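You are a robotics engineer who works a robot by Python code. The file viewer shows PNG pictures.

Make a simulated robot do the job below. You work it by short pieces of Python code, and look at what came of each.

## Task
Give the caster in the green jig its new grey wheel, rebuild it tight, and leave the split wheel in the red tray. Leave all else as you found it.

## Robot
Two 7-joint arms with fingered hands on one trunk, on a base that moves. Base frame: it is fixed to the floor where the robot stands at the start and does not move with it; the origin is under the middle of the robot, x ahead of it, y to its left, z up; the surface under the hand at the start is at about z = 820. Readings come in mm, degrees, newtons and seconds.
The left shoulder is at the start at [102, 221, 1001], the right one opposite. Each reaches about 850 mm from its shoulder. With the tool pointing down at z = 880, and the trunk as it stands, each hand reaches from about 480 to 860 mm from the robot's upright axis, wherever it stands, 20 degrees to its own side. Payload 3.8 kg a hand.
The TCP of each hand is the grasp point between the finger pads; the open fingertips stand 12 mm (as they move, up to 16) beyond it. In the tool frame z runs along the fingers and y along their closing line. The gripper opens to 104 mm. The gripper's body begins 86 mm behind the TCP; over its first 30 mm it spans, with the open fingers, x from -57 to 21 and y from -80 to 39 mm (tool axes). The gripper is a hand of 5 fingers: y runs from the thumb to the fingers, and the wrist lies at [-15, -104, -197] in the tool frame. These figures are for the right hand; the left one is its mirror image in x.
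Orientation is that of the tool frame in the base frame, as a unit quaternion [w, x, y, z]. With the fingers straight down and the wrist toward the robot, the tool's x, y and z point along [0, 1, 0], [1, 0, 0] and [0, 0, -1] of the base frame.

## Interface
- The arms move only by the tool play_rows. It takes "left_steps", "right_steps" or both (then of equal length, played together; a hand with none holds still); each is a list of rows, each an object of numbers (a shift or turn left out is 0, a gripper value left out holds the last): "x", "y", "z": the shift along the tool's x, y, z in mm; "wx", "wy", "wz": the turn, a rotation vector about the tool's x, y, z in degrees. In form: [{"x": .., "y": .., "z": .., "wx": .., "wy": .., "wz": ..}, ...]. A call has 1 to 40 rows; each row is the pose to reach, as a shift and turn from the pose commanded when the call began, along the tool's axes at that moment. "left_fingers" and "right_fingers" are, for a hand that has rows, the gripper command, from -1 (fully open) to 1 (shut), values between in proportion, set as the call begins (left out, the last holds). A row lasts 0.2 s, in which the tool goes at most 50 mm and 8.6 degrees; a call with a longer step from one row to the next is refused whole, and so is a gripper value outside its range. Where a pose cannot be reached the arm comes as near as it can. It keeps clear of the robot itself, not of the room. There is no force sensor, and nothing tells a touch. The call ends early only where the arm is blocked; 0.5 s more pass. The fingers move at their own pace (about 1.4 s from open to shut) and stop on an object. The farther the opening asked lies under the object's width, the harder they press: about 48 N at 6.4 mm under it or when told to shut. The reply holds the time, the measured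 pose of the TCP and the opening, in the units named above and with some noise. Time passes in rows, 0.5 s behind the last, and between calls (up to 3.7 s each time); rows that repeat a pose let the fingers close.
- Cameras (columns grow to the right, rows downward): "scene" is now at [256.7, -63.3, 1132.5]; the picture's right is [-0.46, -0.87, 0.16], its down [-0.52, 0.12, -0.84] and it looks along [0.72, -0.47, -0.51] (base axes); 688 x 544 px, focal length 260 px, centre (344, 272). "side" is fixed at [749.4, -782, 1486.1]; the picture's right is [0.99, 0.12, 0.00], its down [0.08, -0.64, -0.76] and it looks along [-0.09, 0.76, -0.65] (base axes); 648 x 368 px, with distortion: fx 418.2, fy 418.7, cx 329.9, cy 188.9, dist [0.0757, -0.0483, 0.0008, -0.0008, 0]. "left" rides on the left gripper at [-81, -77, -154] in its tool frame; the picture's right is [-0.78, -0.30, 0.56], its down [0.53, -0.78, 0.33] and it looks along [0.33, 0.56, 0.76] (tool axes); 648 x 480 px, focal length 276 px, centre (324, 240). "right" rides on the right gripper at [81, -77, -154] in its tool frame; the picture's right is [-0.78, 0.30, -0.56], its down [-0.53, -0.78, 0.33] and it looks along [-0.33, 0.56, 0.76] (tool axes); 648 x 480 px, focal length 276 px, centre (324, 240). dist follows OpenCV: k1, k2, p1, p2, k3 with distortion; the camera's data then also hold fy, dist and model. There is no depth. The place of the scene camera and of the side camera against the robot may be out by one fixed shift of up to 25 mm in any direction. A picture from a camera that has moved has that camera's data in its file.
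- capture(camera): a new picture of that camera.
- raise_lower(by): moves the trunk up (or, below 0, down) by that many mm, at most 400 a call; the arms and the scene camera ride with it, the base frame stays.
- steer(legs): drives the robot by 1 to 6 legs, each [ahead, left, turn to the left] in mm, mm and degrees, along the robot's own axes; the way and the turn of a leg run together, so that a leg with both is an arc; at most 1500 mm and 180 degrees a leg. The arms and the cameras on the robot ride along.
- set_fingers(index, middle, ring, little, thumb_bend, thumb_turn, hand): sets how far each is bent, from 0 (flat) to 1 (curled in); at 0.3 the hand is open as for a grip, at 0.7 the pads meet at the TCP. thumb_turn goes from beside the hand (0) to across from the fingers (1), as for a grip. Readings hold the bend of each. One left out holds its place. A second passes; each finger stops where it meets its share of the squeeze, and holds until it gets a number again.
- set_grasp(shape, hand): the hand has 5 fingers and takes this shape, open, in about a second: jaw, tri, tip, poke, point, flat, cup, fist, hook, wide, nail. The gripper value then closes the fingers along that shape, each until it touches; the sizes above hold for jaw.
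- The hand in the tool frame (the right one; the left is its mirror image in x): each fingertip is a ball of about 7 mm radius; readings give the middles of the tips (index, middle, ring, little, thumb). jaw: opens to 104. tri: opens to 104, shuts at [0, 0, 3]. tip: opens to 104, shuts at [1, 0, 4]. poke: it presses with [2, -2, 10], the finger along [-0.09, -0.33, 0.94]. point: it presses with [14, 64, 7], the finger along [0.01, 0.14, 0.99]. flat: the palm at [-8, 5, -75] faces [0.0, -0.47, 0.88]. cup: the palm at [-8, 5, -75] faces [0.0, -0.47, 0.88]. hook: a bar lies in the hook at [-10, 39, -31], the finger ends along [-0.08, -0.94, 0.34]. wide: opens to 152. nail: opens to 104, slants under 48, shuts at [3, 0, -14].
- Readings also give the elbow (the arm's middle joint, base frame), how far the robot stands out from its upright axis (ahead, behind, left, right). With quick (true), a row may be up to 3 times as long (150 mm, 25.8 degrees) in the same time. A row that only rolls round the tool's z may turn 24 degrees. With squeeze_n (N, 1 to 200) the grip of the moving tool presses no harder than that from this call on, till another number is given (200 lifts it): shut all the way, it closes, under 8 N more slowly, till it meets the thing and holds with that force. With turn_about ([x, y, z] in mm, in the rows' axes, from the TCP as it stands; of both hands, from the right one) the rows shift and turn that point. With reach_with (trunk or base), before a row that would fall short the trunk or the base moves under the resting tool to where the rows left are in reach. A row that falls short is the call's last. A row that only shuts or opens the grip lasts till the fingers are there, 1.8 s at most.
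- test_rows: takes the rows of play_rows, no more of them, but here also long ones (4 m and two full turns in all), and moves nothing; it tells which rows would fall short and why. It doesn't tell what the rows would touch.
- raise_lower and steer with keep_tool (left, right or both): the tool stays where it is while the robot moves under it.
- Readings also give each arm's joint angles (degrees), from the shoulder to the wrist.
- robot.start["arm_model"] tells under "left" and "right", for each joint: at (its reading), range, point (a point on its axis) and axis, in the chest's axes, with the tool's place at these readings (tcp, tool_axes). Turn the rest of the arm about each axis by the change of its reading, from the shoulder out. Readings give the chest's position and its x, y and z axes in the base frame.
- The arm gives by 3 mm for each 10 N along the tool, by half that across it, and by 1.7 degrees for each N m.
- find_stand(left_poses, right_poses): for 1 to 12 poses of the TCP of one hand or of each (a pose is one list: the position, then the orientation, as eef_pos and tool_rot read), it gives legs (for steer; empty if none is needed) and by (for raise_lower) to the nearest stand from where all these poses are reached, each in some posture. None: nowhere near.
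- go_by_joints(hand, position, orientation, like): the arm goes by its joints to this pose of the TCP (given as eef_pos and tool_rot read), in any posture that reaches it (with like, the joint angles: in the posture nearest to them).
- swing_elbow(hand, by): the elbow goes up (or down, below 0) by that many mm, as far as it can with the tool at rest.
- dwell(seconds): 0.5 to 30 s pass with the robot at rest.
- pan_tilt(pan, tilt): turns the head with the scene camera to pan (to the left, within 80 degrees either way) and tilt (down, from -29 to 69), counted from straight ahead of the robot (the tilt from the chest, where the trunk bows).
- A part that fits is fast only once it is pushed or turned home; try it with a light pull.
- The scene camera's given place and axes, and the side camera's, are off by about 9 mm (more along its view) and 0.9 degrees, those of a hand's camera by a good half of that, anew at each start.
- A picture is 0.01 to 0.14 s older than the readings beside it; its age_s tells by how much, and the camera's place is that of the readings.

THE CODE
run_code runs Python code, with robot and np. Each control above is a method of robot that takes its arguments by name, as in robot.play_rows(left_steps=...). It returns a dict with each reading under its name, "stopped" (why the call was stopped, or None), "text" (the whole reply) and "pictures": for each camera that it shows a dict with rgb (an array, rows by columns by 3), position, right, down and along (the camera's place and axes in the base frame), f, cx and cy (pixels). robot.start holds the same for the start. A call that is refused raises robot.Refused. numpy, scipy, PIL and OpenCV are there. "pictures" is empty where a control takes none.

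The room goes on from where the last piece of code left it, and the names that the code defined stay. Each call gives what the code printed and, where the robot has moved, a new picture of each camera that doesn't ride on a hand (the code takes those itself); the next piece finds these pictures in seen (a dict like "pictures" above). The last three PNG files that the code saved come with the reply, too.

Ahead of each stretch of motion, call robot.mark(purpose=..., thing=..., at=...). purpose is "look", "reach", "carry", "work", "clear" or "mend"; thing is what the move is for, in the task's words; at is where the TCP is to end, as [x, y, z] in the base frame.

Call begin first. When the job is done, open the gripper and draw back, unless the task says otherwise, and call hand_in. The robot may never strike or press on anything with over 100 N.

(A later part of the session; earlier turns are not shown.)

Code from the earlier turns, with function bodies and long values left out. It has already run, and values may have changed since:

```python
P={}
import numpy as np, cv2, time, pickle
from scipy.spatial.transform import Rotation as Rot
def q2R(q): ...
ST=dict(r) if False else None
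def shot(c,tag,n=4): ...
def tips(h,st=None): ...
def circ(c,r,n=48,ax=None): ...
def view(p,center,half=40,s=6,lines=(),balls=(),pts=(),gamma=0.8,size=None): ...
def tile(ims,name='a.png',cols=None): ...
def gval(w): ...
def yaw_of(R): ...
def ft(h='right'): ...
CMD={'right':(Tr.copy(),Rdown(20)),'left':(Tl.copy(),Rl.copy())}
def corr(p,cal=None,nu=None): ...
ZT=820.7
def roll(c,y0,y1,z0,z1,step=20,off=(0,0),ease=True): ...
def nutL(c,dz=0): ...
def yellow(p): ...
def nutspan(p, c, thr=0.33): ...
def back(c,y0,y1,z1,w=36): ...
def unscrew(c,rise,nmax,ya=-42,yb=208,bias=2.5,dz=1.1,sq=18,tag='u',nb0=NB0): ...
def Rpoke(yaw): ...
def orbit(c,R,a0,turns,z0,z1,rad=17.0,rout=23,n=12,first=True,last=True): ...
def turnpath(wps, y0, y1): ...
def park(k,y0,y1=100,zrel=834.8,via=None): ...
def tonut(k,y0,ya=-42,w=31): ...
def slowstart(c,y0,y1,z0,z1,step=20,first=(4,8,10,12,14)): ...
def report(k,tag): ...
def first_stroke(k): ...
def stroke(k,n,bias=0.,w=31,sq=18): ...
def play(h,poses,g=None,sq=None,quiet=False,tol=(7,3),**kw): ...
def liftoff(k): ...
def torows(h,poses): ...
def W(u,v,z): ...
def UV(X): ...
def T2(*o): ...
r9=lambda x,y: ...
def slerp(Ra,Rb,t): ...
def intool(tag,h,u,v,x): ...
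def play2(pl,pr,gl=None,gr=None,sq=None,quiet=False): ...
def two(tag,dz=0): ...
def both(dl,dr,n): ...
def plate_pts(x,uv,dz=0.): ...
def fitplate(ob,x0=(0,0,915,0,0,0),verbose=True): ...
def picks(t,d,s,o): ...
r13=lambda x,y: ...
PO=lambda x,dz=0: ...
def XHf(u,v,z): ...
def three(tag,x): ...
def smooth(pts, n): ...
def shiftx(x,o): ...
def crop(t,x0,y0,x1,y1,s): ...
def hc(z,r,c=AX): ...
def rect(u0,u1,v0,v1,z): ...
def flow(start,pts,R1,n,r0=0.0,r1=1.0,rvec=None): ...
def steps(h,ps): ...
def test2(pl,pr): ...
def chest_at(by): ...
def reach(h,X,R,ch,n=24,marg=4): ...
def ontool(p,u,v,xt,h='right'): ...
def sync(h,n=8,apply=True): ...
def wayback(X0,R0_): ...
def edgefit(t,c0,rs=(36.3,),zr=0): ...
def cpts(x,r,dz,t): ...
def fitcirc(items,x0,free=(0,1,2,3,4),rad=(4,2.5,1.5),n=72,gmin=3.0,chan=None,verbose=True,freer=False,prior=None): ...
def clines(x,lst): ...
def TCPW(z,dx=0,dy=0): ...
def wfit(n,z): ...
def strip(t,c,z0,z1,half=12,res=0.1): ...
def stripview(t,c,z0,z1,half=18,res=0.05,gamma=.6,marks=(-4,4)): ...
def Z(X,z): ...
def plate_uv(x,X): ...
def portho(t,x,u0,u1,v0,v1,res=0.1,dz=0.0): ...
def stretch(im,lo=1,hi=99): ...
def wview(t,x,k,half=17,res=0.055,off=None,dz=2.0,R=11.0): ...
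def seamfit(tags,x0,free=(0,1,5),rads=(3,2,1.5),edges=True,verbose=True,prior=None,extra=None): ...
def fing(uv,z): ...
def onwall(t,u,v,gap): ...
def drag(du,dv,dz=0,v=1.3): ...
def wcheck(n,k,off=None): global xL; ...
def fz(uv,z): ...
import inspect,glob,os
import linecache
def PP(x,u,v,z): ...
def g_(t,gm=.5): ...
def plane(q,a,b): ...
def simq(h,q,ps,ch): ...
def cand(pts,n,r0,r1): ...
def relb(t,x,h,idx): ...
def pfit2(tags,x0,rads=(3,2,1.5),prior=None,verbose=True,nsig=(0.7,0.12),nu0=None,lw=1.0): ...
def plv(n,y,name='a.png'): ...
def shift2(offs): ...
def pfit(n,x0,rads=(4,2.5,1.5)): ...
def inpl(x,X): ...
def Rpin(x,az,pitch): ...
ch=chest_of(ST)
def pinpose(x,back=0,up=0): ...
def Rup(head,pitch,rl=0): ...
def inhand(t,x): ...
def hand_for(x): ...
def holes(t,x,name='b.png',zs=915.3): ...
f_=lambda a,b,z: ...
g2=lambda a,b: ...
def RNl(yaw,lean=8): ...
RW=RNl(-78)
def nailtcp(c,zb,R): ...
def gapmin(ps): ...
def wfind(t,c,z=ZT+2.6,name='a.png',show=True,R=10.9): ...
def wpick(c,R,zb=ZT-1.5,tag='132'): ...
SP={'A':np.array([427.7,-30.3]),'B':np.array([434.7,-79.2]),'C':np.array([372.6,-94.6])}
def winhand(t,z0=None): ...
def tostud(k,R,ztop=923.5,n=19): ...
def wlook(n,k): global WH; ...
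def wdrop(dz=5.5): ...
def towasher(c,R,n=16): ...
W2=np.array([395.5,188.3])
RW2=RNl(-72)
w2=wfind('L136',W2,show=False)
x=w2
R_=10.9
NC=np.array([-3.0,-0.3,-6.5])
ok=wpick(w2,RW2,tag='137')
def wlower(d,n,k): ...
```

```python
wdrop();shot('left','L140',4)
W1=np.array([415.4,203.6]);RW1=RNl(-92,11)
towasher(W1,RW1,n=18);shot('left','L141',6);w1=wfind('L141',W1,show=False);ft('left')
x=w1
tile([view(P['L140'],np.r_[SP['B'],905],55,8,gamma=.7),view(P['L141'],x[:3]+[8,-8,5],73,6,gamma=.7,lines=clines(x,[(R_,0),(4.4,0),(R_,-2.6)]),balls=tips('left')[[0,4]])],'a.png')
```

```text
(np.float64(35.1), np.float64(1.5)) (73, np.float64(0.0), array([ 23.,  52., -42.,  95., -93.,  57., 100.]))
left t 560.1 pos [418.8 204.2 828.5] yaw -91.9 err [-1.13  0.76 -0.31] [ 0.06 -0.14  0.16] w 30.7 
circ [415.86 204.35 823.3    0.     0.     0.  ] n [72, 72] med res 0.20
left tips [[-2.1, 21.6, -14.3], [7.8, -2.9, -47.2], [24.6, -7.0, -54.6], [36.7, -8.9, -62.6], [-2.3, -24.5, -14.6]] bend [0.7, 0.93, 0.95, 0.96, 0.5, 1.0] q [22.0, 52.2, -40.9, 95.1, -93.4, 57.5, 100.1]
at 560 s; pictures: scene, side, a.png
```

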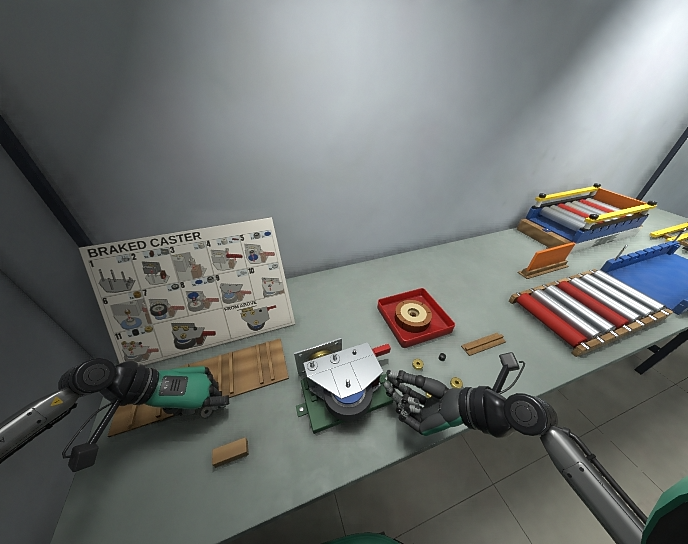

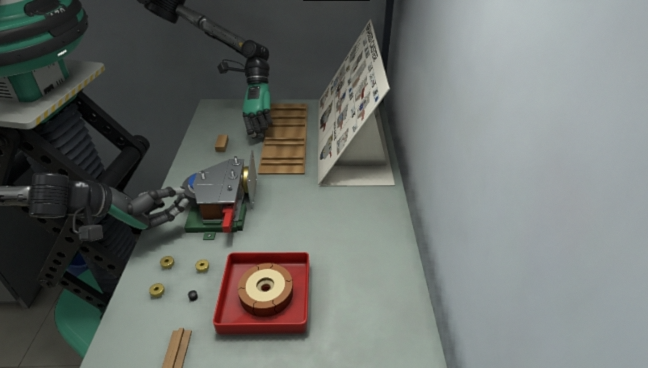

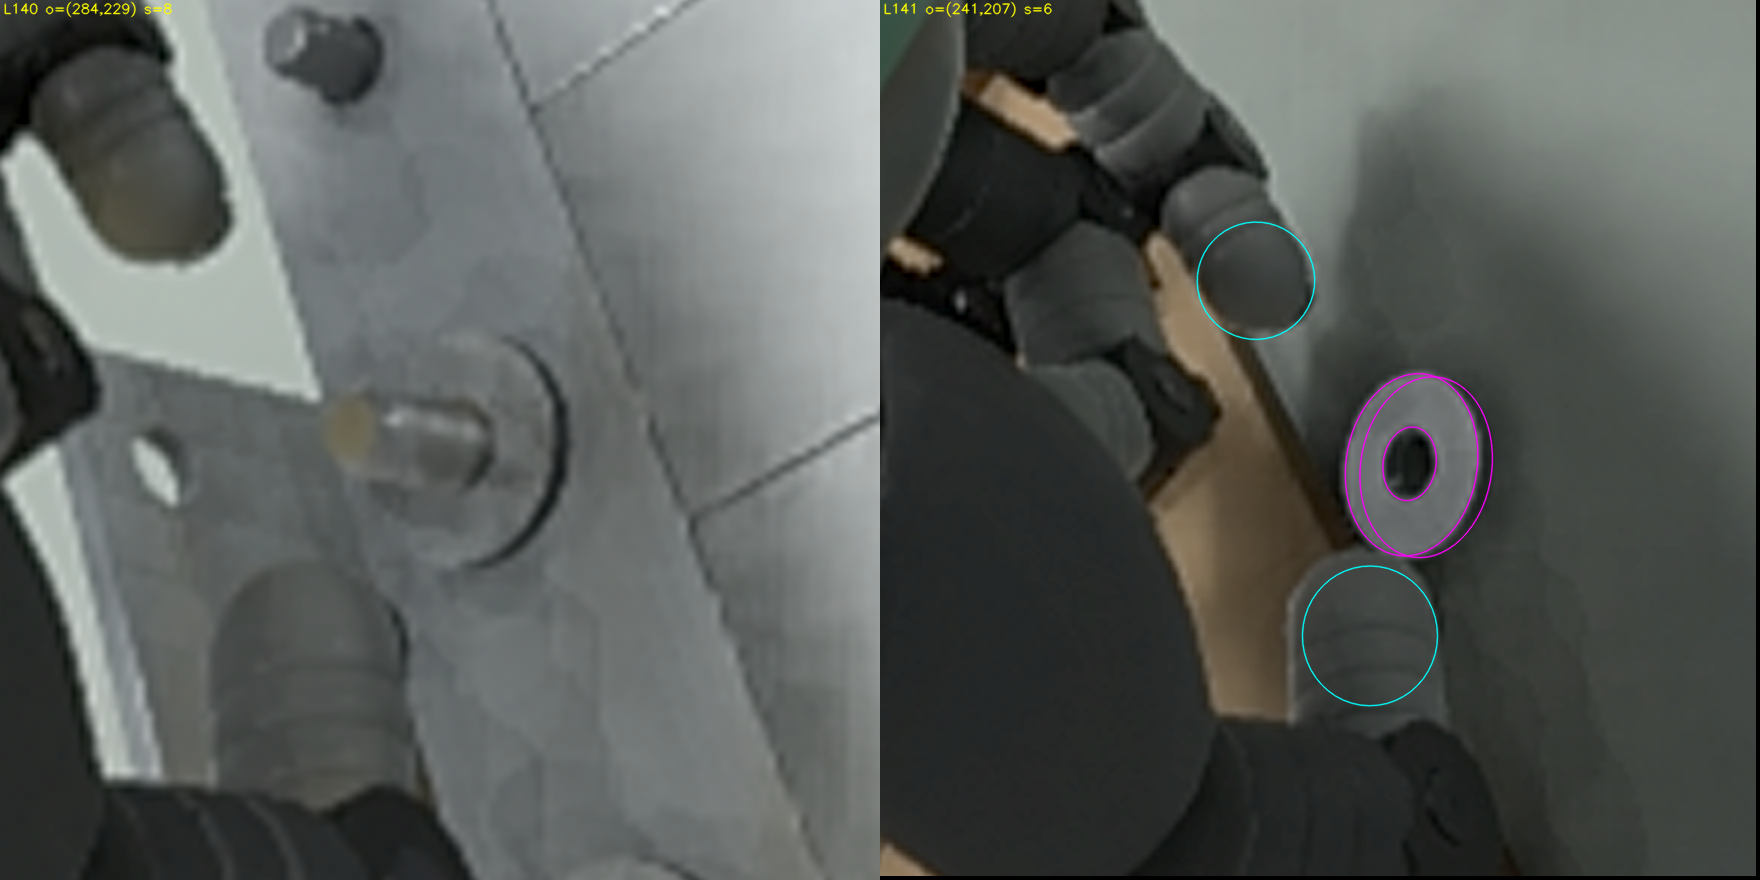

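```python
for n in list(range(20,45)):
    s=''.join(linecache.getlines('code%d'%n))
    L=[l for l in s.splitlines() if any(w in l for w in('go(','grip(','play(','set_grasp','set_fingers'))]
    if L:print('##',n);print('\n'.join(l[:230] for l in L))
for t in P:
    s=P[t].get('st') if isinstance(P[t],dict) else None
    if s and t[0]=='R' and t[1:].rstrip('abcdefg').isdigit() and int(t[1:].rstrip('abcdefg'))<30:print(t,s['right_shape'],s['right_eef_pos'],round(yaw_of(q2R(s['right_tool_rot']))),s['right_gripper_width'],s['right_joint angles'])
```

```text
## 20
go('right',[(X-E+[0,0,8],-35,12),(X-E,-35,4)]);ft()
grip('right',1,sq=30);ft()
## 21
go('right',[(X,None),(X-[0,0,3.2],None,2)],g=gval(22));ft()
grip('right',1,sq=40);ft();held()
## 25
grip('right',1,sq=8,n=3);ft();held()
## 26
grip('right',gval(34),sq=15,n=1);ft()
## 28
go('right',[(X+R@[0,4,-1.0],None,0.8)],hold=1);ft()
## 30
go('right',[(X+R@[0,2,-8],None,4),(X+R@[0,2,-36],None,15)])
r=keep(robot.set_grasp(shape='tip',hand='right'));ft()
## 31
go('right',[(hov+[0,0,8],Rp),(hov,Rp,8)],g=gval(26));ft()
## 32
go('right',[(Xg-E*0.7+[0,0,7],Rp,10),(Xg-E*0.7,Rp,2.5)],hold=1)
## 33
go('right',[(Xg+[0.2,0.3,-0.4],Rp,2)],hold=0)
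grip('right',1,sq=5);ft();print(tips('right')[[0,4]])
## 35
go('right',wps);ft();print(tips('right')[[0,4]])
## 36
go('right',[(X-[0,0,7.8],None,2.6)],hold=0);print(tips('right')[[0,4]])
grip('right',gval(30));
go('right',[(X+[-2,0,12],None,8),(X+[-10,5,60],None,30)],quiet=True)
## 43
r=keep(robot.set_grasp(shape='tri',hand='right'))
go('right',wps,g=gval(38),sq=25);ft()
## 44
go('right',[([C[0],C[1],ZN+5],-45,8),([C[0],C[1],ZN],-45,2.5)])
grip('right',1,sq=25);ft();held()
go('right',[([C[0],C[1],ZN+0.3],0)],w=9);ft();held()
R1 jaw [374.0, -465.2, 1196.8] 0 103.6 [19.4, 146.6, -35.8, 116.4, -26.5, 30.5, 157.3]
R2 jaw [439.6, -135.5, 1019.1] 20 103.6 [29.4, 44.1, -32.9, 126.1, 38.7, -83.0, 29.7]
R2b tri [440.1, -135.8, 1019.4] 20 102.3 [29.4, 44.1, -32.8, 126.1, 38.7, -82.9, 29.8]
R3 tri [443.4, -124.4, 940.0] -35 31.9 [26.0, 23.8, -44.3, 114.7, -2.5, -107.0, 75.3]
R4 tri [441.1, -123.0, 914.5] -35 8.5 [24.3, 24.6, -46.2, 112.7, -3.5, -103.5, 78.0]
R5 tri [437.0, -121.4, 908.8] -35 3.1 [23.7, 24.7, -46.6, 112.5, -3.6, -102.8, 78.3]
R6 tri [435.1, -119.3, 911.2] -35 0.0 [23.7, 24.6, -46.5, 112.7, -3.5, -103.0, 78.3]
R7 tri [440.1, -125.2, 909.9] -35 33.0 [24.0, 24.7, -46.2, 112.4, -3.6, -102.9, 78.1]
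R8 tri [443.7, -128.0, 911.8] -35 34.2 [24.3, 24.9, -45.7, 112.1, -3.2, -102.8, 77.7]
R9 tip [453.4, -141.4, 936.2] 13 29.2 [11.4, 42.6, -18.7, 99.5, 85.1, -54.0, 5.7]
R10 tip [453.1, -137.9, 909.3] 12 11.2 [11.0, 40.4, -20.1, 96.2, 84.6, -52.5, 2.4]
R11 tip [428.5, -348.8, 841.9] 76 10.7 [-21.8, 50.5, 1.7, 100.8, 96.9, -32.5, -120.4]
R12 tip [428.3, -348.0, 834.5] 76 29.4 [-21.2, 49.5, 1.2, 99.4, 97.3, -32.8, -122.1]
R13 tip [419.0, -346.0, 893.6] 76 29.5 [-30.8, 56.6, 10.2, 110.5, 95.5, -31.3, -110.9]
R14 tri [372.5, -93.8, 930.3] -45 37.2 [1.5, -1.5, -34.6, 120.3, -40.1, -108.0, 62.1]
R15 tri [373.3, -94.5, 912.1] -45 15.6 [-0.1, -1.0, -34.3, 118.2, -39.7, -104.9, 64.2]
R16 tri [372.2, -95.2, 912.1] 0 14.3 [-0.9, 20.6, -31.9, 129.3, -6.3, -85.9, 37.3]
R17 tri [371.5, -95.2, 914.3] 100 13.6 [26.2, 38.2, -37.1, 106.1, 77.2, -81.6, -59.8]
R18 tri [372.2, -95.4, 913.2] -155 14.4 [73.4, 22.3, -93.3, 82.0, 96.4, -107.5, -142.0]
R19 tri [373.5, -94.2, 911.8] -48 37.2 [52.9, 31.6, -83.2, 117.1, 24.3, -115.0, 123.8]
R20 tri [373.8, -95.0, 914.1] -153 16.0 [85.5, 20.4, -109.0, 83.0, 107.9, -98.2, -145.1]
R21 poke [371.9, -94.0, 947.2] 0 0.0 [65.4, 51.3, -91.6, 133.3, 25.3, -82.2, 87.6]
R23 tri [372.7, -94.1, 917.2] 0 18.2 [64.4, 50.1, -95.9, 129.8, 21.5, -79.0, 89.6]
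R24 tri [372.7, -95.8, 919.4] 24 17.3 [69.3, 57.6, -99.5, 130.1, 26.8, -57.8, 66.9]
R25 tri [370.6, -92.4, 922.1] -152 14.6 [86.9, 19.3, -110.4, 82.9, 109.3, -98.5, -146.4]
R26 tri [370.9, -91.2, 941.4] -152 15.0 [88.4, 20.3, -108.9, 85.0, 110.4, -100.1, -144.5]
at 560 s; pictures: none, as the robot has not moved
```

```python
src_=inspect.getsource(wpick).replace("e[2]=0","e[2]=0;e*=0.3");exec(src_)
dest=np.r_[SP['C'],902]-RW@NC
ok=wpick(w1,RW1,tag='142')
if ok:
    WH=np.array([-3.5,-1,-9.3]);xa,WH=winhand('L142a',ZT+2.6);print(WH);xb,WH=winhand('L142');print(WH)
    tile([view(P[t],(322,290),55,8,gamma=.6,lines=clines(x,[(10.9,0),(4.4,0)])) for t,x in(('L142a',xa),('L142',xb))],'b.png')
shot('scene','S142',6);shot('side','SD142',6)
NP={'1':np.array([353.,-278]),'2':np.array([424.5,-280]),'3':np.array([361.,-347])};CAP=np.array([430.5,-348])
Ln=[circ([*c,z],12.4) for c in NP.values() for z in(ZT+14,)]+[circ([*CAP,ZT+13],7)]
tile([view(P['S142'],[390,-312,830],44,10,lines=Ln),view(P['SD142'],[390,-312,830],44,10,lines=Ln)],'a.png')
Xr,Rr=CMD['right'];h0=np.degrees(np.arctan2(Rr[1,2],Rr[0,2]));E0=Rot.from_matrix(Rup(h0,0).T@Rr).as_rotvec()
def turnover(n,yend,pts):
    xs_=smooth([Xr]+pts,n);out=[];rl=-(yend-(h0-180))
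    for k,x in enumerate(xs_):
        t=(k+1)/n;t=t-np.sin(2*np.pi*t)/(2*np.pi)*0.12
        out.append((x,Rup(h0,90*t,rl*t)@Rot.from_rotvec(E0*(1-t)).as_matrix()))
    return out
prr=turnover(32,85,[[345,-205,935],[350,-260,985],[*NP['1'],950],[*NP['1'],868]]);print(steps('right',prr),yaw_of(prr[-1][1]))
for (X,R),a in list(zip(prr,simq('right',ST['right_joint angles'],prr,ch)))[::3]:print(X.round(),a,(X+R@[81,-77,-154]).round())
test2(None,prr)
```

```text
left t 561.6 pos [419.4 203.3 814.2] yaw -91.9 err [-0.97 -0.38  0.81] [ 0.06 -0.14  0.16] w 31.4 
left t 562.7 pos [419.1 203.2 814.1] yaw -91.9 err [-1.27 -0.48  0.71] [ 0.06 -0.14  0.16] w 17.4 
w 17.4 [-2.9, 13.7, -13.9] [-2.8, -17.8, -15.0]
left t 564.0 pos [421.9 202.4 843.3] yaw -91.9 err [ 1.53 -1.28  0.91] [ 0.17 -0.14  0.17] w 15.3 
w 15.3 [-3.3, 14.8, -12.7] [-3.0, -17.4, -14.2]
circ [414.45 205.16 823.3    0.     0.     0.  ] n [56, 72] med res 0.20
[-2.84 -1.82 -9.93]
circ [415.81 205.13 852.5    0.     0.     0.  ] n [50, 61] med res 0.25
[ -4.28  -2.56 -10.22]
(np.float64(12.1), np.float64(8.4)) 85.0
[ 357. -181.  918.] (array([-35.,  23.,   9., 129.,  59., -54., 130.]), array([-116., -342., 1044.]), np.float64(0.0)) [ 310. -343. 1005.]
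[ 355. -185.  921.] (array([-38.,  23.,   6., 135.,  37., -51., 129.]), array([-128., -337., 1049.]), np.float64(0.0)) [ 298. -315. 1047.]
[ 352. -194.  928.] (array([-41.,  23.,   3., 139.,  18., -48., 124.]), array([-140., -336., 1056.]), np.float64(0.0)) [ 283. -283. 1081.]
[ 348. -211.  941.] (array([-44.,  25.,   4., 141.,   5., -42., 114.]), array([-151., -345., 1070.]), np.float64(0.016)) [ 265. -255. 1106.]
[ 348. -234.  961.] (array([-45.,  16.,  11., 141.,  16., -34.,  75.]), array([-167., -307., 1064.]), np.float64(0.052)) [ 247. -240. 1123.]
[ 351. -265.  972.] (array([-44.,  13.,  21., 141.,  39., -35.,  33.]), array([-164., -298., 1058.]), np.float64(0.006)) [ 232. -249. 1120.]
[ 353. -275.  939.] (array([-49.,  36.,  20., 133.,  52., -20.,  14.]), array([-143., -402., 1109.]), np.float64(0.0)) [ 217. -257. 1070.]
[ 353. -277.  908.] (array([-60.,  67.,  20., 125.,  65.,  -2.,   2.]), array([ -58., -495., 1202.]), np.float64(0.0)) [ 208. -274. 1032.]
[ 353. -278.  886.] (array([-63.,  83.,  22., 118., -31.,   8.,  90.]), array([   9., -513., 1240.]), np.float64(0.0)) [ 211. -298. 1012.]
[ 353. -278.  874.] (array([-63.,  96.,  22., 112., -34.,  19.,  88.]), array([  70., -511., 1269.]), np.float64(0.0)) [ 227. -323. 1009.]
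[ 353. -278.  869.] (array([-63., 111.,  21., 106., -30.,  29.,  81.]), array([ 136., -490., 1299.]), np.float64(0.0)) [ 254. -343. 1018.]
every row is in reach
right fingertips at the last pose, as now bent (base frame): [[346.0, -265.0, 863.0], [363.0, -266.0, 863.0], [377.0, -287.0, 922.0], [387.0, -289.0, 928.0], [351.0, -291.0, 863.0]]
at 564 s; pictures: scene, side, b.png, a.png
```

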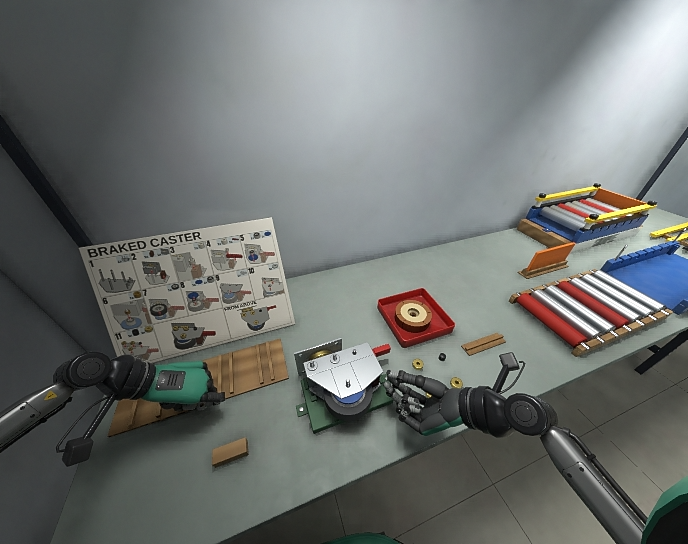

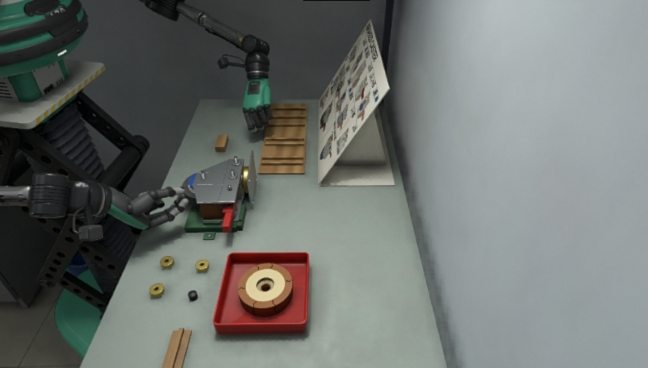

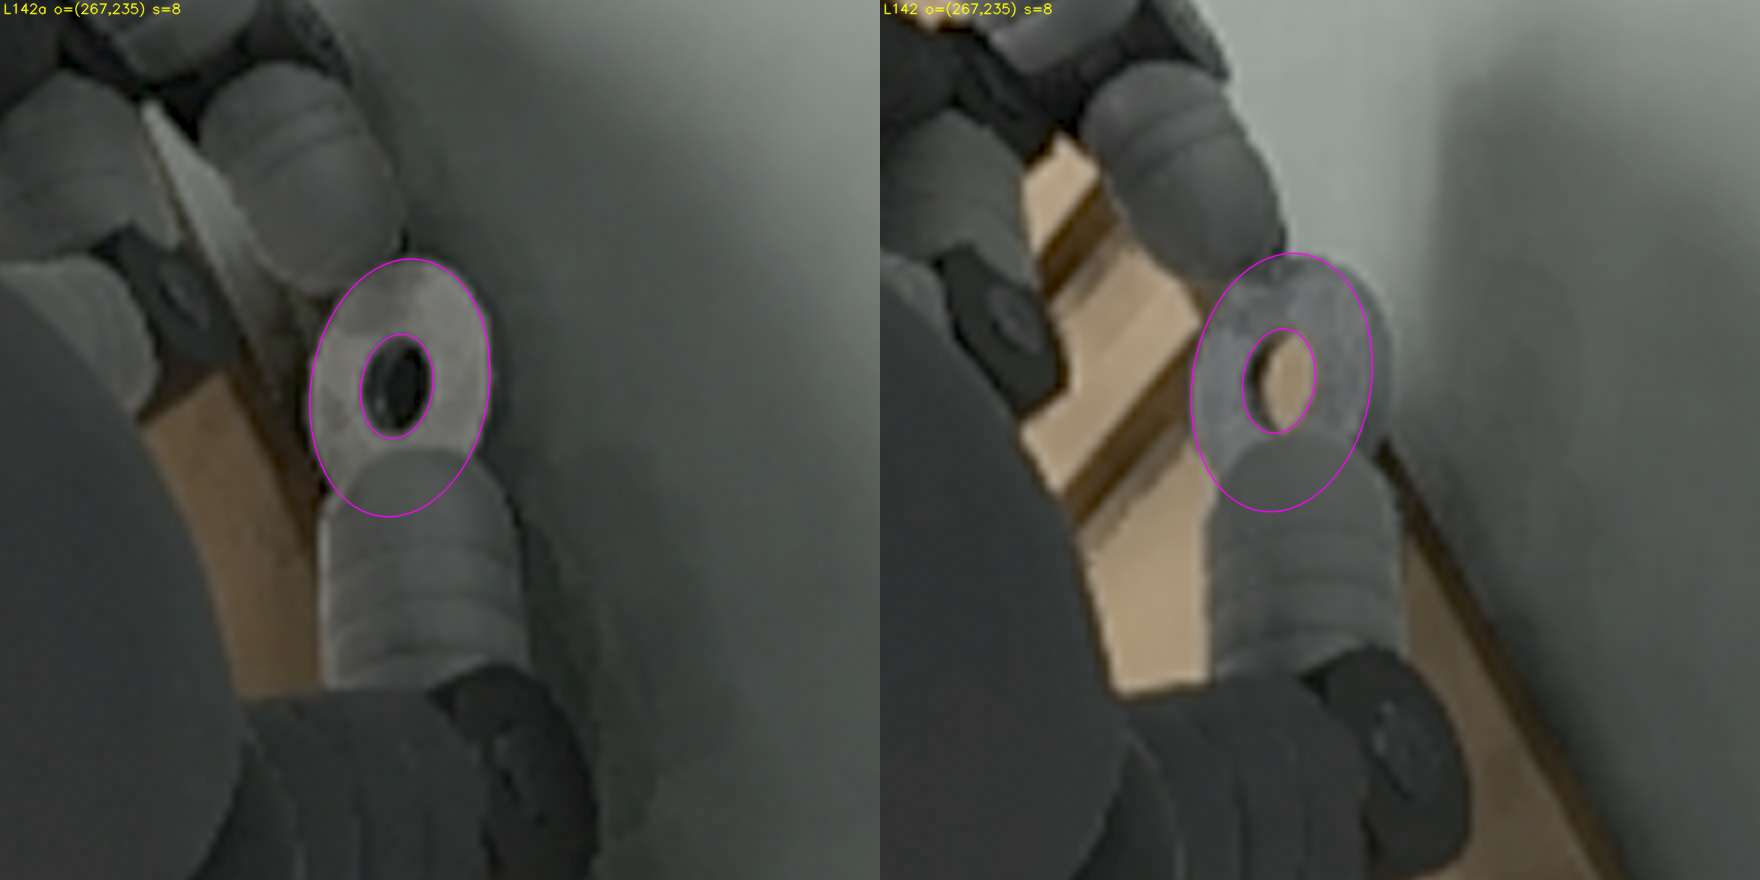

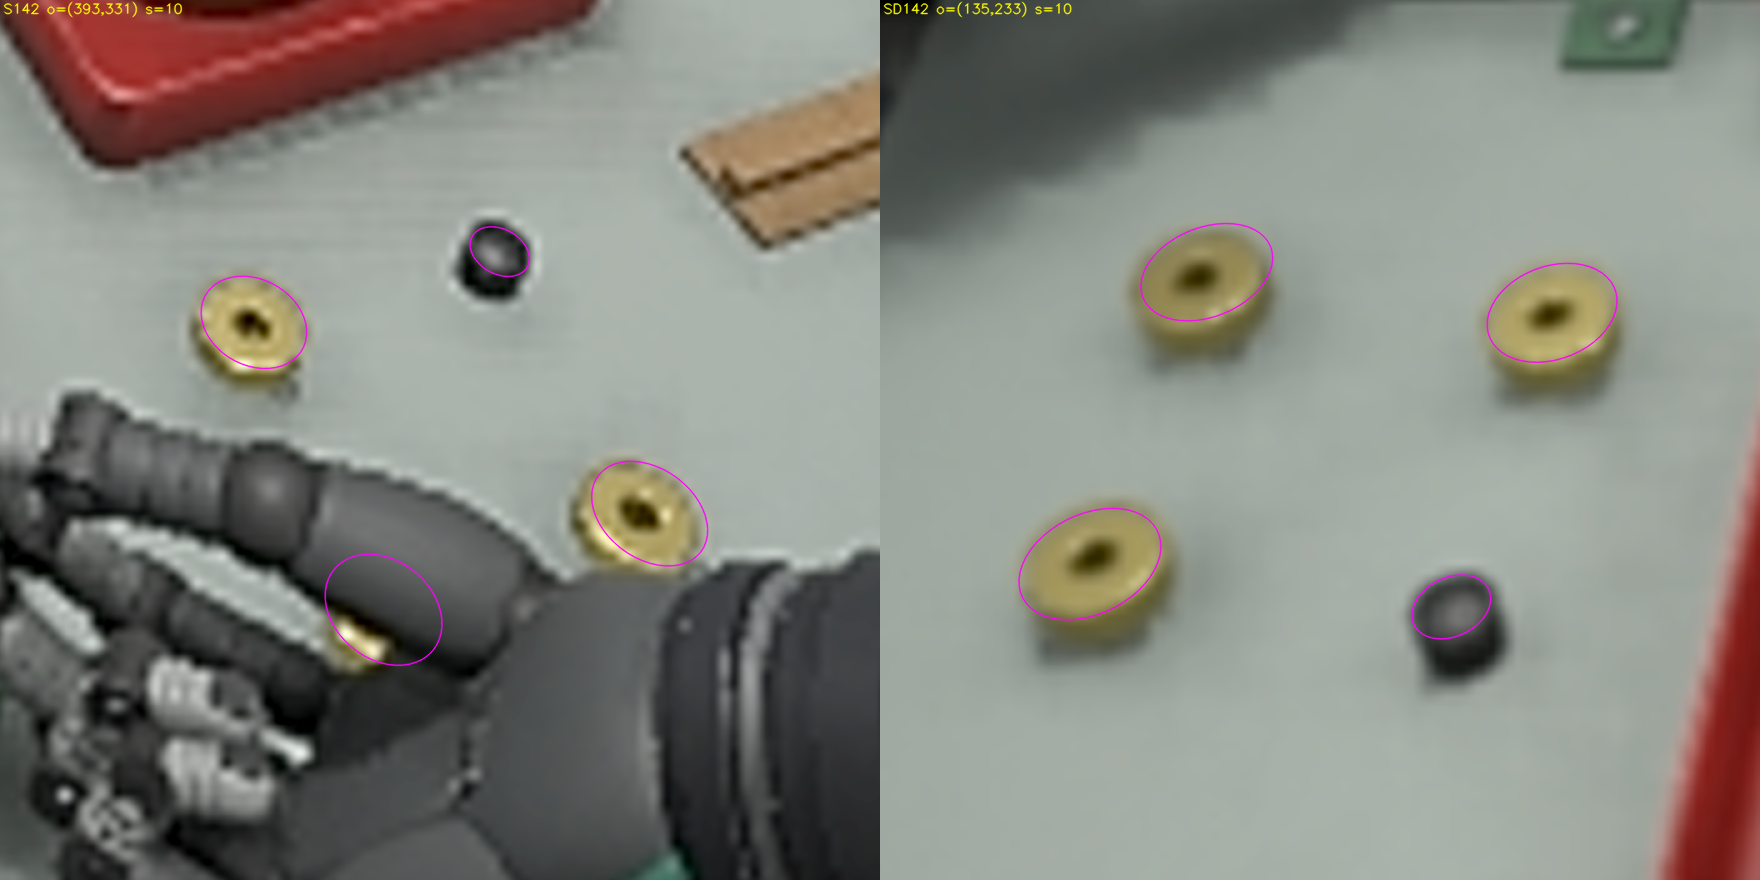

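```python
for t in('pk1','parkA','parkB','parkC','A0R','B0R','A5R','B5R','apA','apB'):
    if t in P:s=P[t]['st'];print(t,s['right_eef_pos'],round(yaw_of(q2R(s['right_tool_rot']))),s['right_joint angles'],s['right_elbow'],s['chest position'])
def turnover(n,yend,pts,pp=1.0,hend=None):
    xs_=smooth([Xr]+pts,n);rl=-(yend-(h0-180));hend=h0 if hend is None else hend;rl+=hend-h0
    tt=np.linspace(0,1,400);Rs=[Rup(h0+(hend-h0)*t,90*(1-(1-t)**pp),rl*t)@Rot.from_rotvec(E0*(1-t)).as_matrix() for t in tt]
    s=np.r_[0,np.cumsum([np.linalg.norm(Rot.from_matrix(a.T@b).as_rotvec()) for a,b in zip(Rs,Rs[1:])])]
    k=np.arange(1,n+1)/n;k=k-np.sin(2*np.pi*k)/(2*np.pi)*0.08
    return [(x,Rs[min(399,np.searchsorted(s,a*s[-1]-1e-9))]) for x,a in zip(xs_,k)]
for pp,hend,ye in[(1.5,None,60),(2,None,60),(2,20,60),(3,None,60),(2,70,60),(2,None,30)]:
    c=NP['2'];prr=turnover(32,ye,[[375,-225,935],[430,-270,975],[*c,940],[*c,868]],pp,hend);o=simq('right',ST['right_joint angles'],prr,ch);Q=np.array([a[0] for a in o])
    print(pp,hend,ye,steps('right',prr),'err',max(a[2] for a in o),'q6',Q[:,5].min(),Q[:,5].max(),'q4max',Q[:,3].max(),'step',np.abs(np.diff(Q,axis=0)).max(),Q[-1],o[-1][1],round(yaw_of(prr[-1][1])))
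```

```text
pk1 [358.9, -345.9, 835.9] 90 [72.7, 74.2, -109.0, 87.9, 132.6, -51.6, -103.9] [114.6, -492.2, 1235.9] [-20.8, 0.4, 1280.2]
parkA [358.8, -345.3, 854.5] 90 [74.4, 76.1, -108.0, 90.3, 130.7, -53.2, -101.4] [108.9, -499.6, 1241.1] [-20.9, 0.5, 1280.2]
parkB [423.1, -278.5, 853.7] 100 [75.5, 59.0, -105.8, 78.8, 130.1, -59.2, -101.2] [188.5, -459.0, 1219.7] [-20.6, 0.6, 1277.9]
parkC [354.3, -279.6, 853.1] 100 [77.5, 70.0, -111.2, 95.6, 125.7, -52.3, -98.2] [138.8, -484.5, 1236.3] [-20.7, -0.7, 1280.3]
A0R [427.3, -28.9, 913.8] -152 [83.1, 0.5, -109.0, 53.2, 110.2, -103.6, -155.8] [307.8, -196.0, 1221.0] [-20.2, -0.9, 1278.9]
B0R [433.5, -77.8, 912.3] -152 [84.5, 8.8, -110.0, 60.2, 108.9, -102.5, -157.9] [310.0, -239.8, 1228.9] [-21.4, 1.0, 1279.2]
A5R [429.7, -31.1, 920.2] -152 [83.5, 1.3, -108.6, 54.4, 109.7, -103.5, -155.4] [305.7, -198.8, 1224.0] [-21.0, 0.5, 1280.3]
B5R [435.0, -80.6, 920.7] -152 [84.9, 9.6, -109.1, 61.4, 108.3, -103.0, -157.1] [309.3, -243.6, 1233.2] [-21.1, 0.1, 1280.9]
apA [427.8, -28.9, 927.5] -42 [73.5, 19.5, -97.3, 102.6, 40.9, -103.8, 126.5] [291.6, -292.3, 1189.2] [-20.8, 0.9, 1281.3]
apB [433.9, -81.0, 928.2] -42 [73.9, 28.7, -97.5, 108.0, 39.4, -101.3, 123.8] [275.3, -335.4, 1193.3] [-20.5, -0.7, 1281.1]
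1.5 None 60 (np.float64(12.9), np.float64(7.8)) err 0.0 q6 -67.0 -26.0 q4max 139.0 step 16.0 [ 26.  68. -47.  99.  95. -46. -50.] [  91. -485. 1167.] 60
2 None 60 (np.float64(12.9), np.float64(7.8)) err 0.0 q6 -80.0 -33.0 q4max 139.0 step 15.0 [ 24.  67. -43.  99.  94. -47. -50.] [  88. -483. 1161.] 60
2 20 60 (np.float64(12.9), np.float64(7.9)) err 0.0 q6 -81.0 -33.0 q4max 140.0 step 15.0 [ 25.  68. -44.  99.  94. -47. -50.] [  89. -484. 1163.] 60
3 None 60 (np.float64(12.9), np.float64(8.0)) err 0.0 q6 -97.0 -35.0 q4max 138.0 step 15.0 [ 26.  68. -46.  99.  95. -47. -50.] [  90. -484. 1165.] 60
2 70 60 (np.float64(12.9), np.float64(7.7)) err 0.0 q6 -79.0 -34.0 q4max 138.0 step 13.0 [ 22.  67. -41.  99.  93. -48. -50.] [  87. -482. 1157.] 60
2 None 30 (np.float64(12.9), np.float64(6.9)) err 0.0 q6 -89.0 -35.0 q4max 138.0 step 11.0 [ 18.  72. -44. 110.  60. -35.   6.] [  70. -494. 1177.] 30
at 564 s; pictures: none, as the robot has not moved
```

```python
c=NP['2'];prr=turnover(33,70,[[375,-225,935],[430,-270,975],[*c,940],[*c,858]],3,None)
X=CMD['left'][0];RWc=RNl(-80,9);tg=np.r_[SP['C'],922.8]-RWc@WH
pl=flow(CMD['left'],[Z(X,880),[400,130,945],Z(tg,945),tg],RWc,26,0.1,0.7);pl=[CMD['left']]*3+pl
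print(steps('left',pl),gapmin(pl),steps('right',prr))
t=robot.test_rows(right_steps=torows('right',prr))['text'];print(t[:200])
if t.startswith('every row') and gapmin(pl)[0]>25:
    robot.mark(purpose='carry',thing='washer, onto the axle',at=(tg-[0,0,18]).round(1).tolist())
    play2(pl,prr,gr=gval(36));ft();ft('left')
    shot('left','L143',6);shot('right','R143',6);xw,WH=winhand('L143')
    tile([view(P['L143'],(322,285),42,10,gamma=.7,lines=clines(xw,[(10.9,0),(4.4,0)])),stripview('L143',SP['C'],890,932,marks=(-4,0,4))],'a.png')
    xn=fitcirc([('R143',12.2,0,1,None),('R143',3.6,0,-1)],[*c,ZT+14,0,0],free=(0,1),chan=(0.5,0.5,-0.6))
    tile([view(P['R143'],xn[:3],55,8,gamma=.7,lines=clines(xn,[(12.4,0),(4,0),(12.4,-10.7)]),balls=tips('right')[[0,1,4]])],'b.png')
```

```text
(np.float64(25.9), np.float64(1.0)) (70, np.float64(0.0), array([  36.,   19.,  -61.,  105., -138.,   67.,  162.])) (np.float64(13.0), np.float64(8.1))
every row is in reach
right fingertips at the last pose, as now bent (base frame): [[421.0, -266.0, 853.0], [437.0, -271.0, 853.0], [445.0, -295.0, 913.0], [455.0, -300.0, 919.0], [420.0, -292.0, 854.
left t 571.0 [378.1 -98.1 912.2] err [-0.68 -1.99 -1.18] [-0.33 -0.01 -0.01] w 16.1
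right t 571.0 [ 425.9 -278.   856.6] err [ 1.4  2.  -1.4] [ 0.68 -0.12  0.08] w 35.5
right tips [[8.0, 25.6, 3.8], [-9.1, 25.1, 4.5], [-24.6, -7.2, -55.7], [-36.0, -8.0, -62.1], [-0.3, -25.7, 3.4]] bend [0.57, 0.56, 0.95, 0.96, 0.57, 1.0] q [25.2, 62.9, -42.6, 92.6, 98.1, -54.6, -64.1]
left tips [[-2.7, 14.9, -13.7], [7.2, -3.3, -57.6], [24.6, -4.7, -64.2], [36.5, -7.4, -69.3], [-1.8, -16.7, -15.1]] bend [0.73, 1.0, 1.0, 1.0, 0.5, 1.0] q [36.1, 18.4, -60.1, 105.2, -138.1, 66.8, 161.8]
circ [373.72 -97.   921.61   0.     0.     0.  ] n [54, 72] med res 0.33
circ [ 424.21 -280.4   834.7     0.      0.      0.  ] n [69, 72] med res 0.59
at 571 s; pictures: scene, side, a.png, b.png
```

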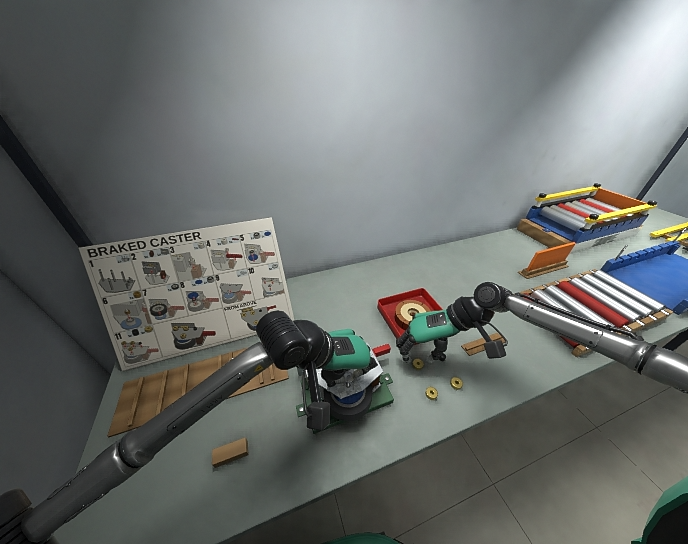

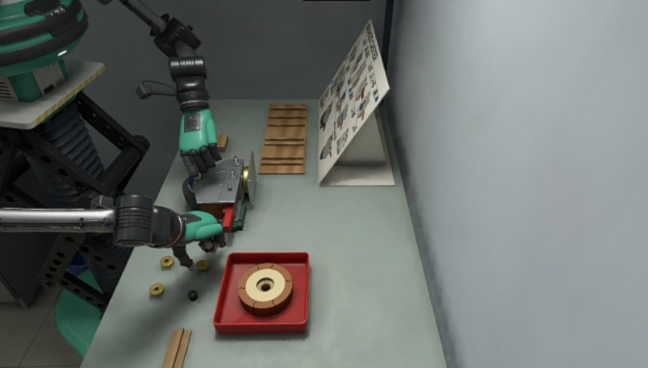

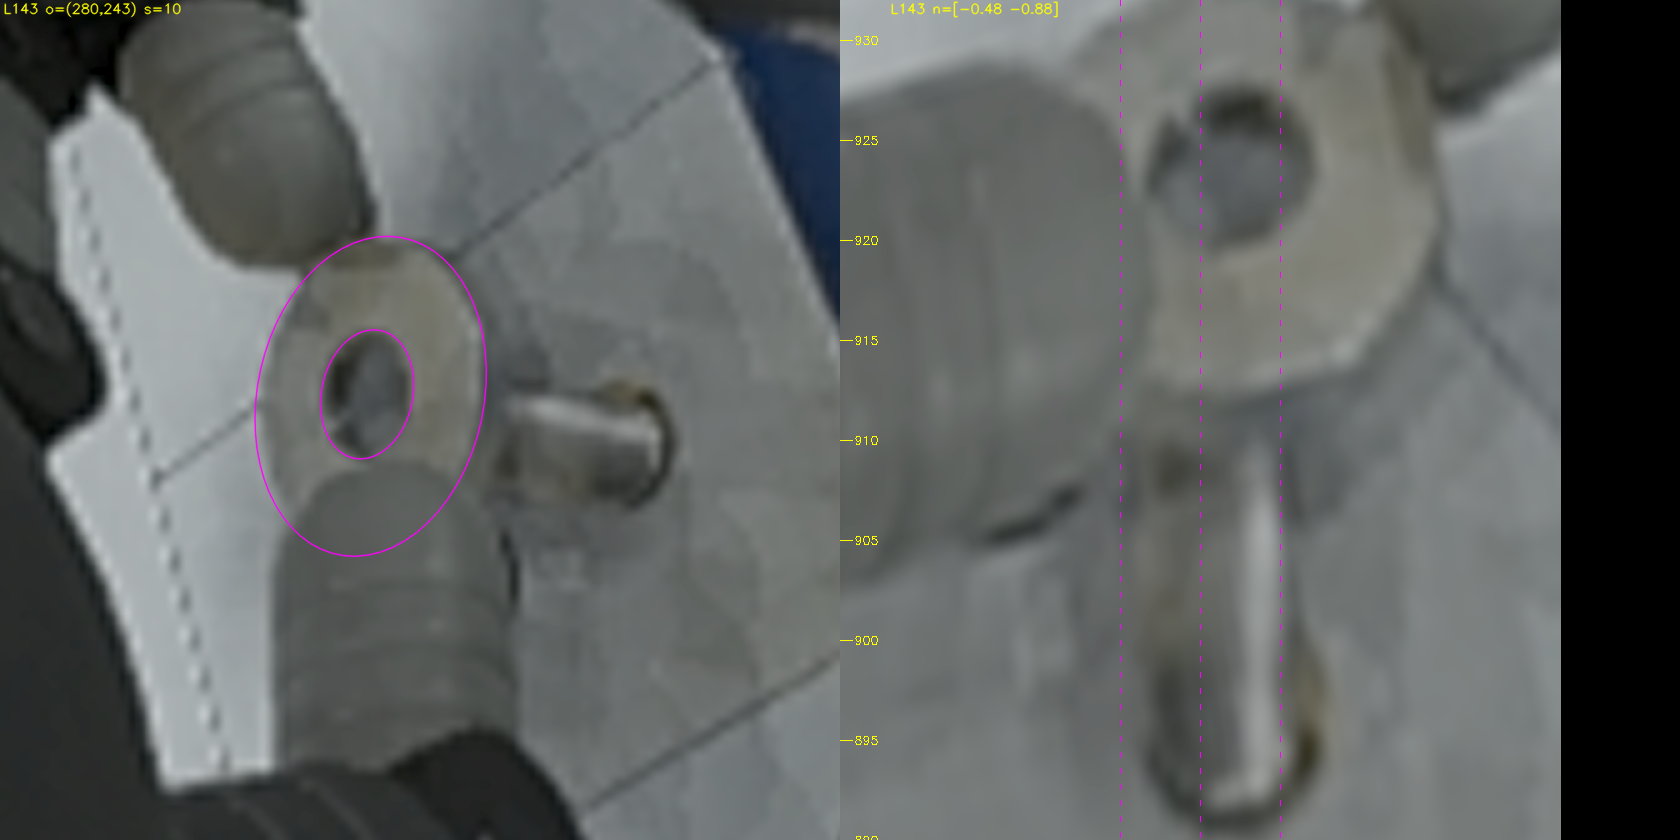

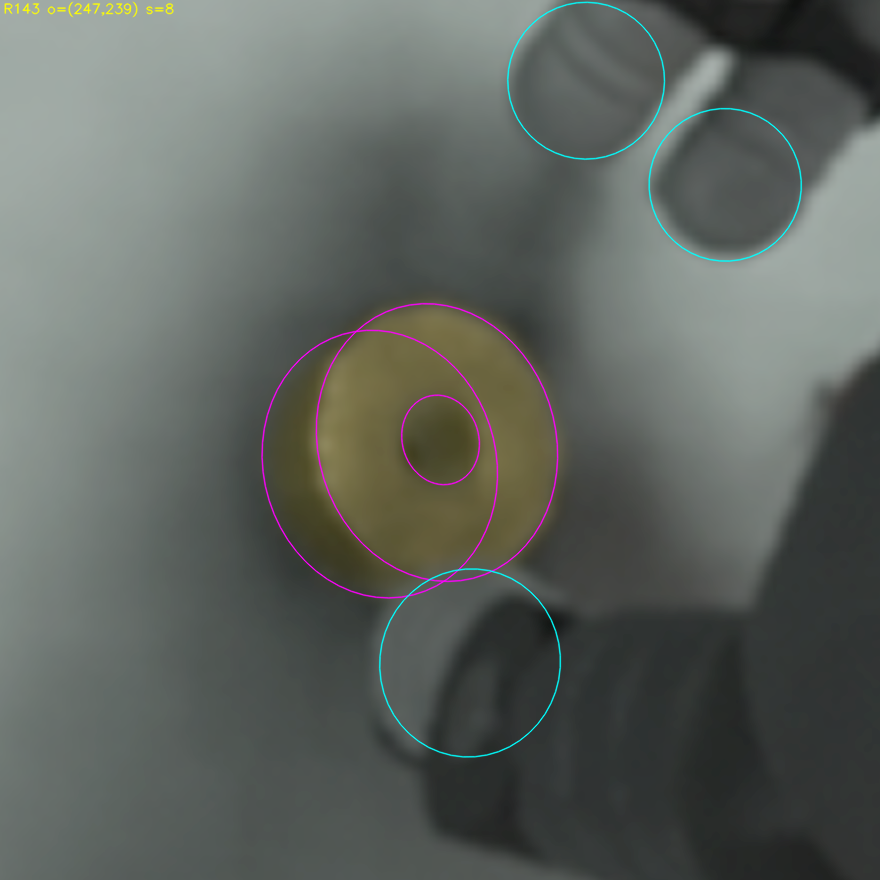

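```python
X,R=CMD['left'];d=np.array([-2.2,1.8,0])
play('left',[(X+d*k+[0,0,-z],R) for k,z in((.6,.8),(1,1.8),(1,3))])
shot('left','L144',6);xw,WH=winhand('L144')
tile([view(P['L144'],(322,285),42,10,gamma=.7,lines=clines(xw,[(10.9,0),(4.4,0)])),stripview('L144',SP['C'],890,932,marks=(-4,0,4))],'a.png')
```

```text
left t 571.9 pos [376.3 -93.5 910.7] yaw -80.0 err [-0.28  0.81  0.32] [-0.3  -0.24 -0.13] w 16.3 
circ [372.32 -93.18 920.09   0.     0.     0.  ] n [54, 68] med res 0.33
at 572 s; pictures: scene, side, a.png
```

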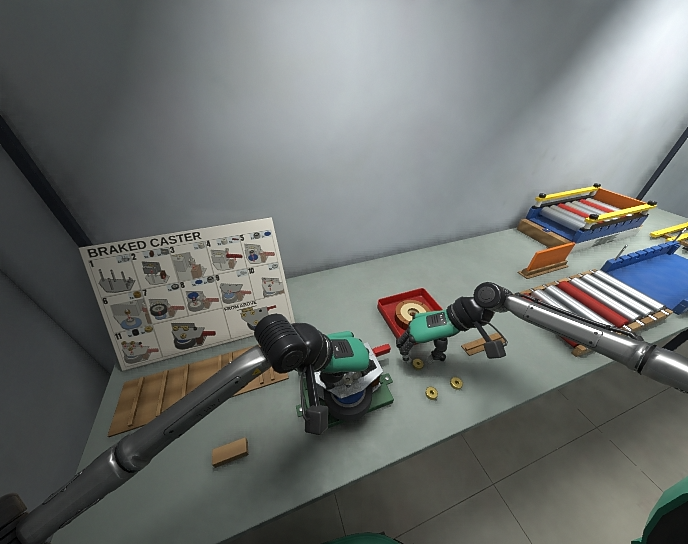

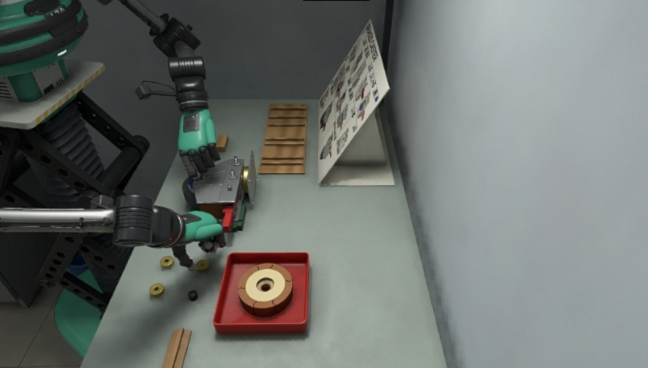

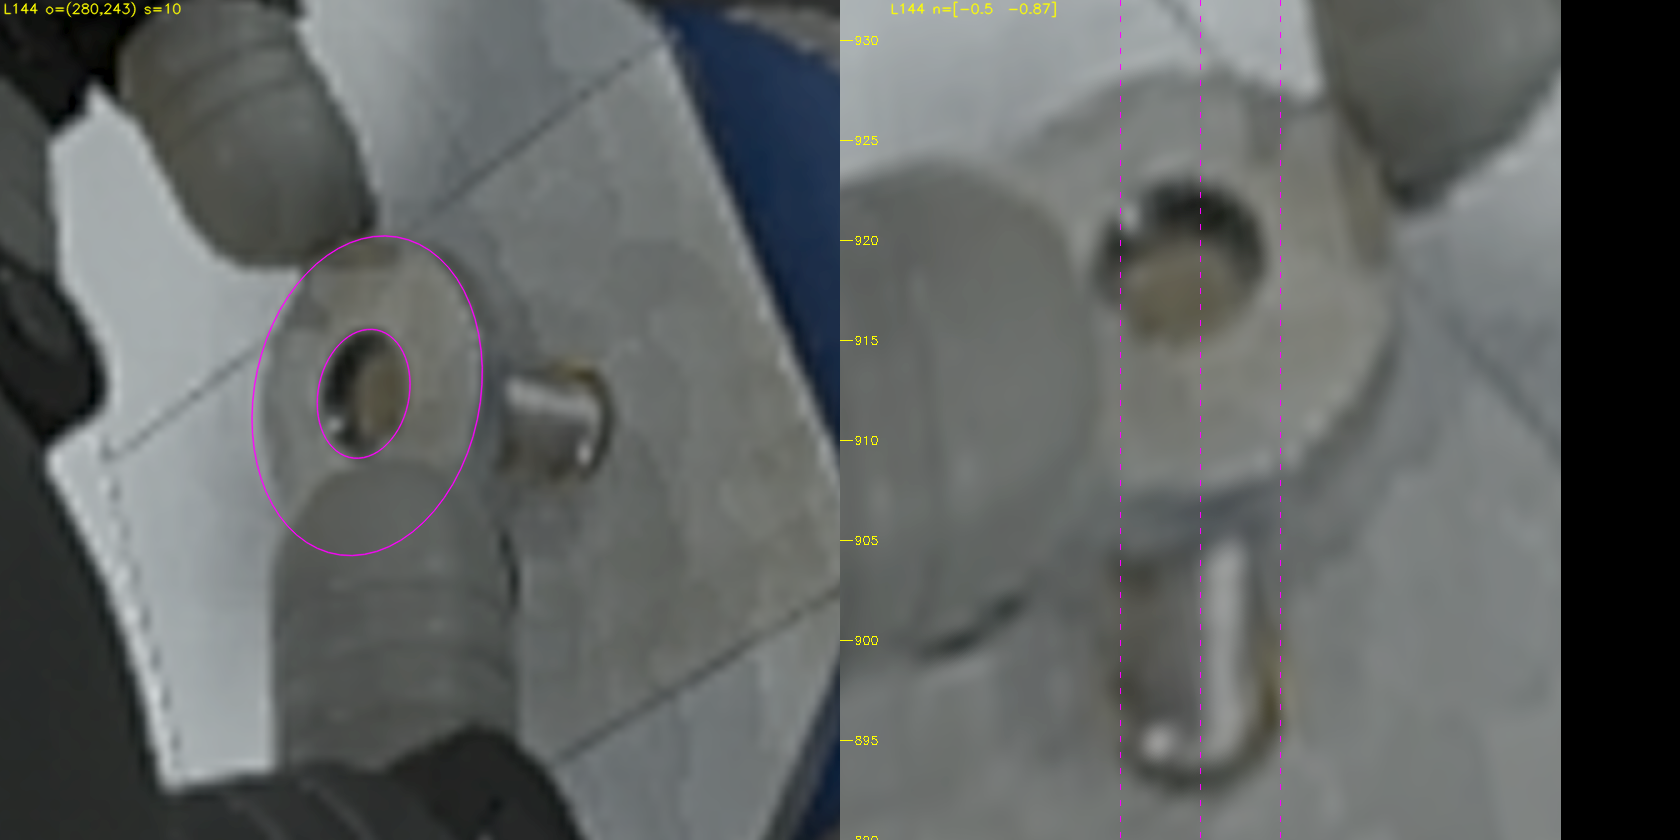

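```python
import inspect
robot.mark(purpose='carry',thing='washer for the axle stud',at=(CMD['left'][0]+[0,0,-14.5]).round(1).tolist())
X,R=CMD['left']
play('left',[(X+[0,0,-z],R) for z in(1.5,3,4.5,6,7.5,9)]);print('w',ST['left_gripper_width'])
shot('left','L145',6)
tile([view(P['L145'],(322,285),42,10,gamma=.7),stripview('L145',SP['C'],890,932,marks=(-4,0,4))],'a.png')
```

```text
left t 573.4 pos [377.5 -94.  902.2] yaw -80.0 err [0.92 0.31 0.82] [-0.19 -0.11 -0.12] w 16.4 
w 16.4
at 573 s; pictures: scene, side, a.png
```

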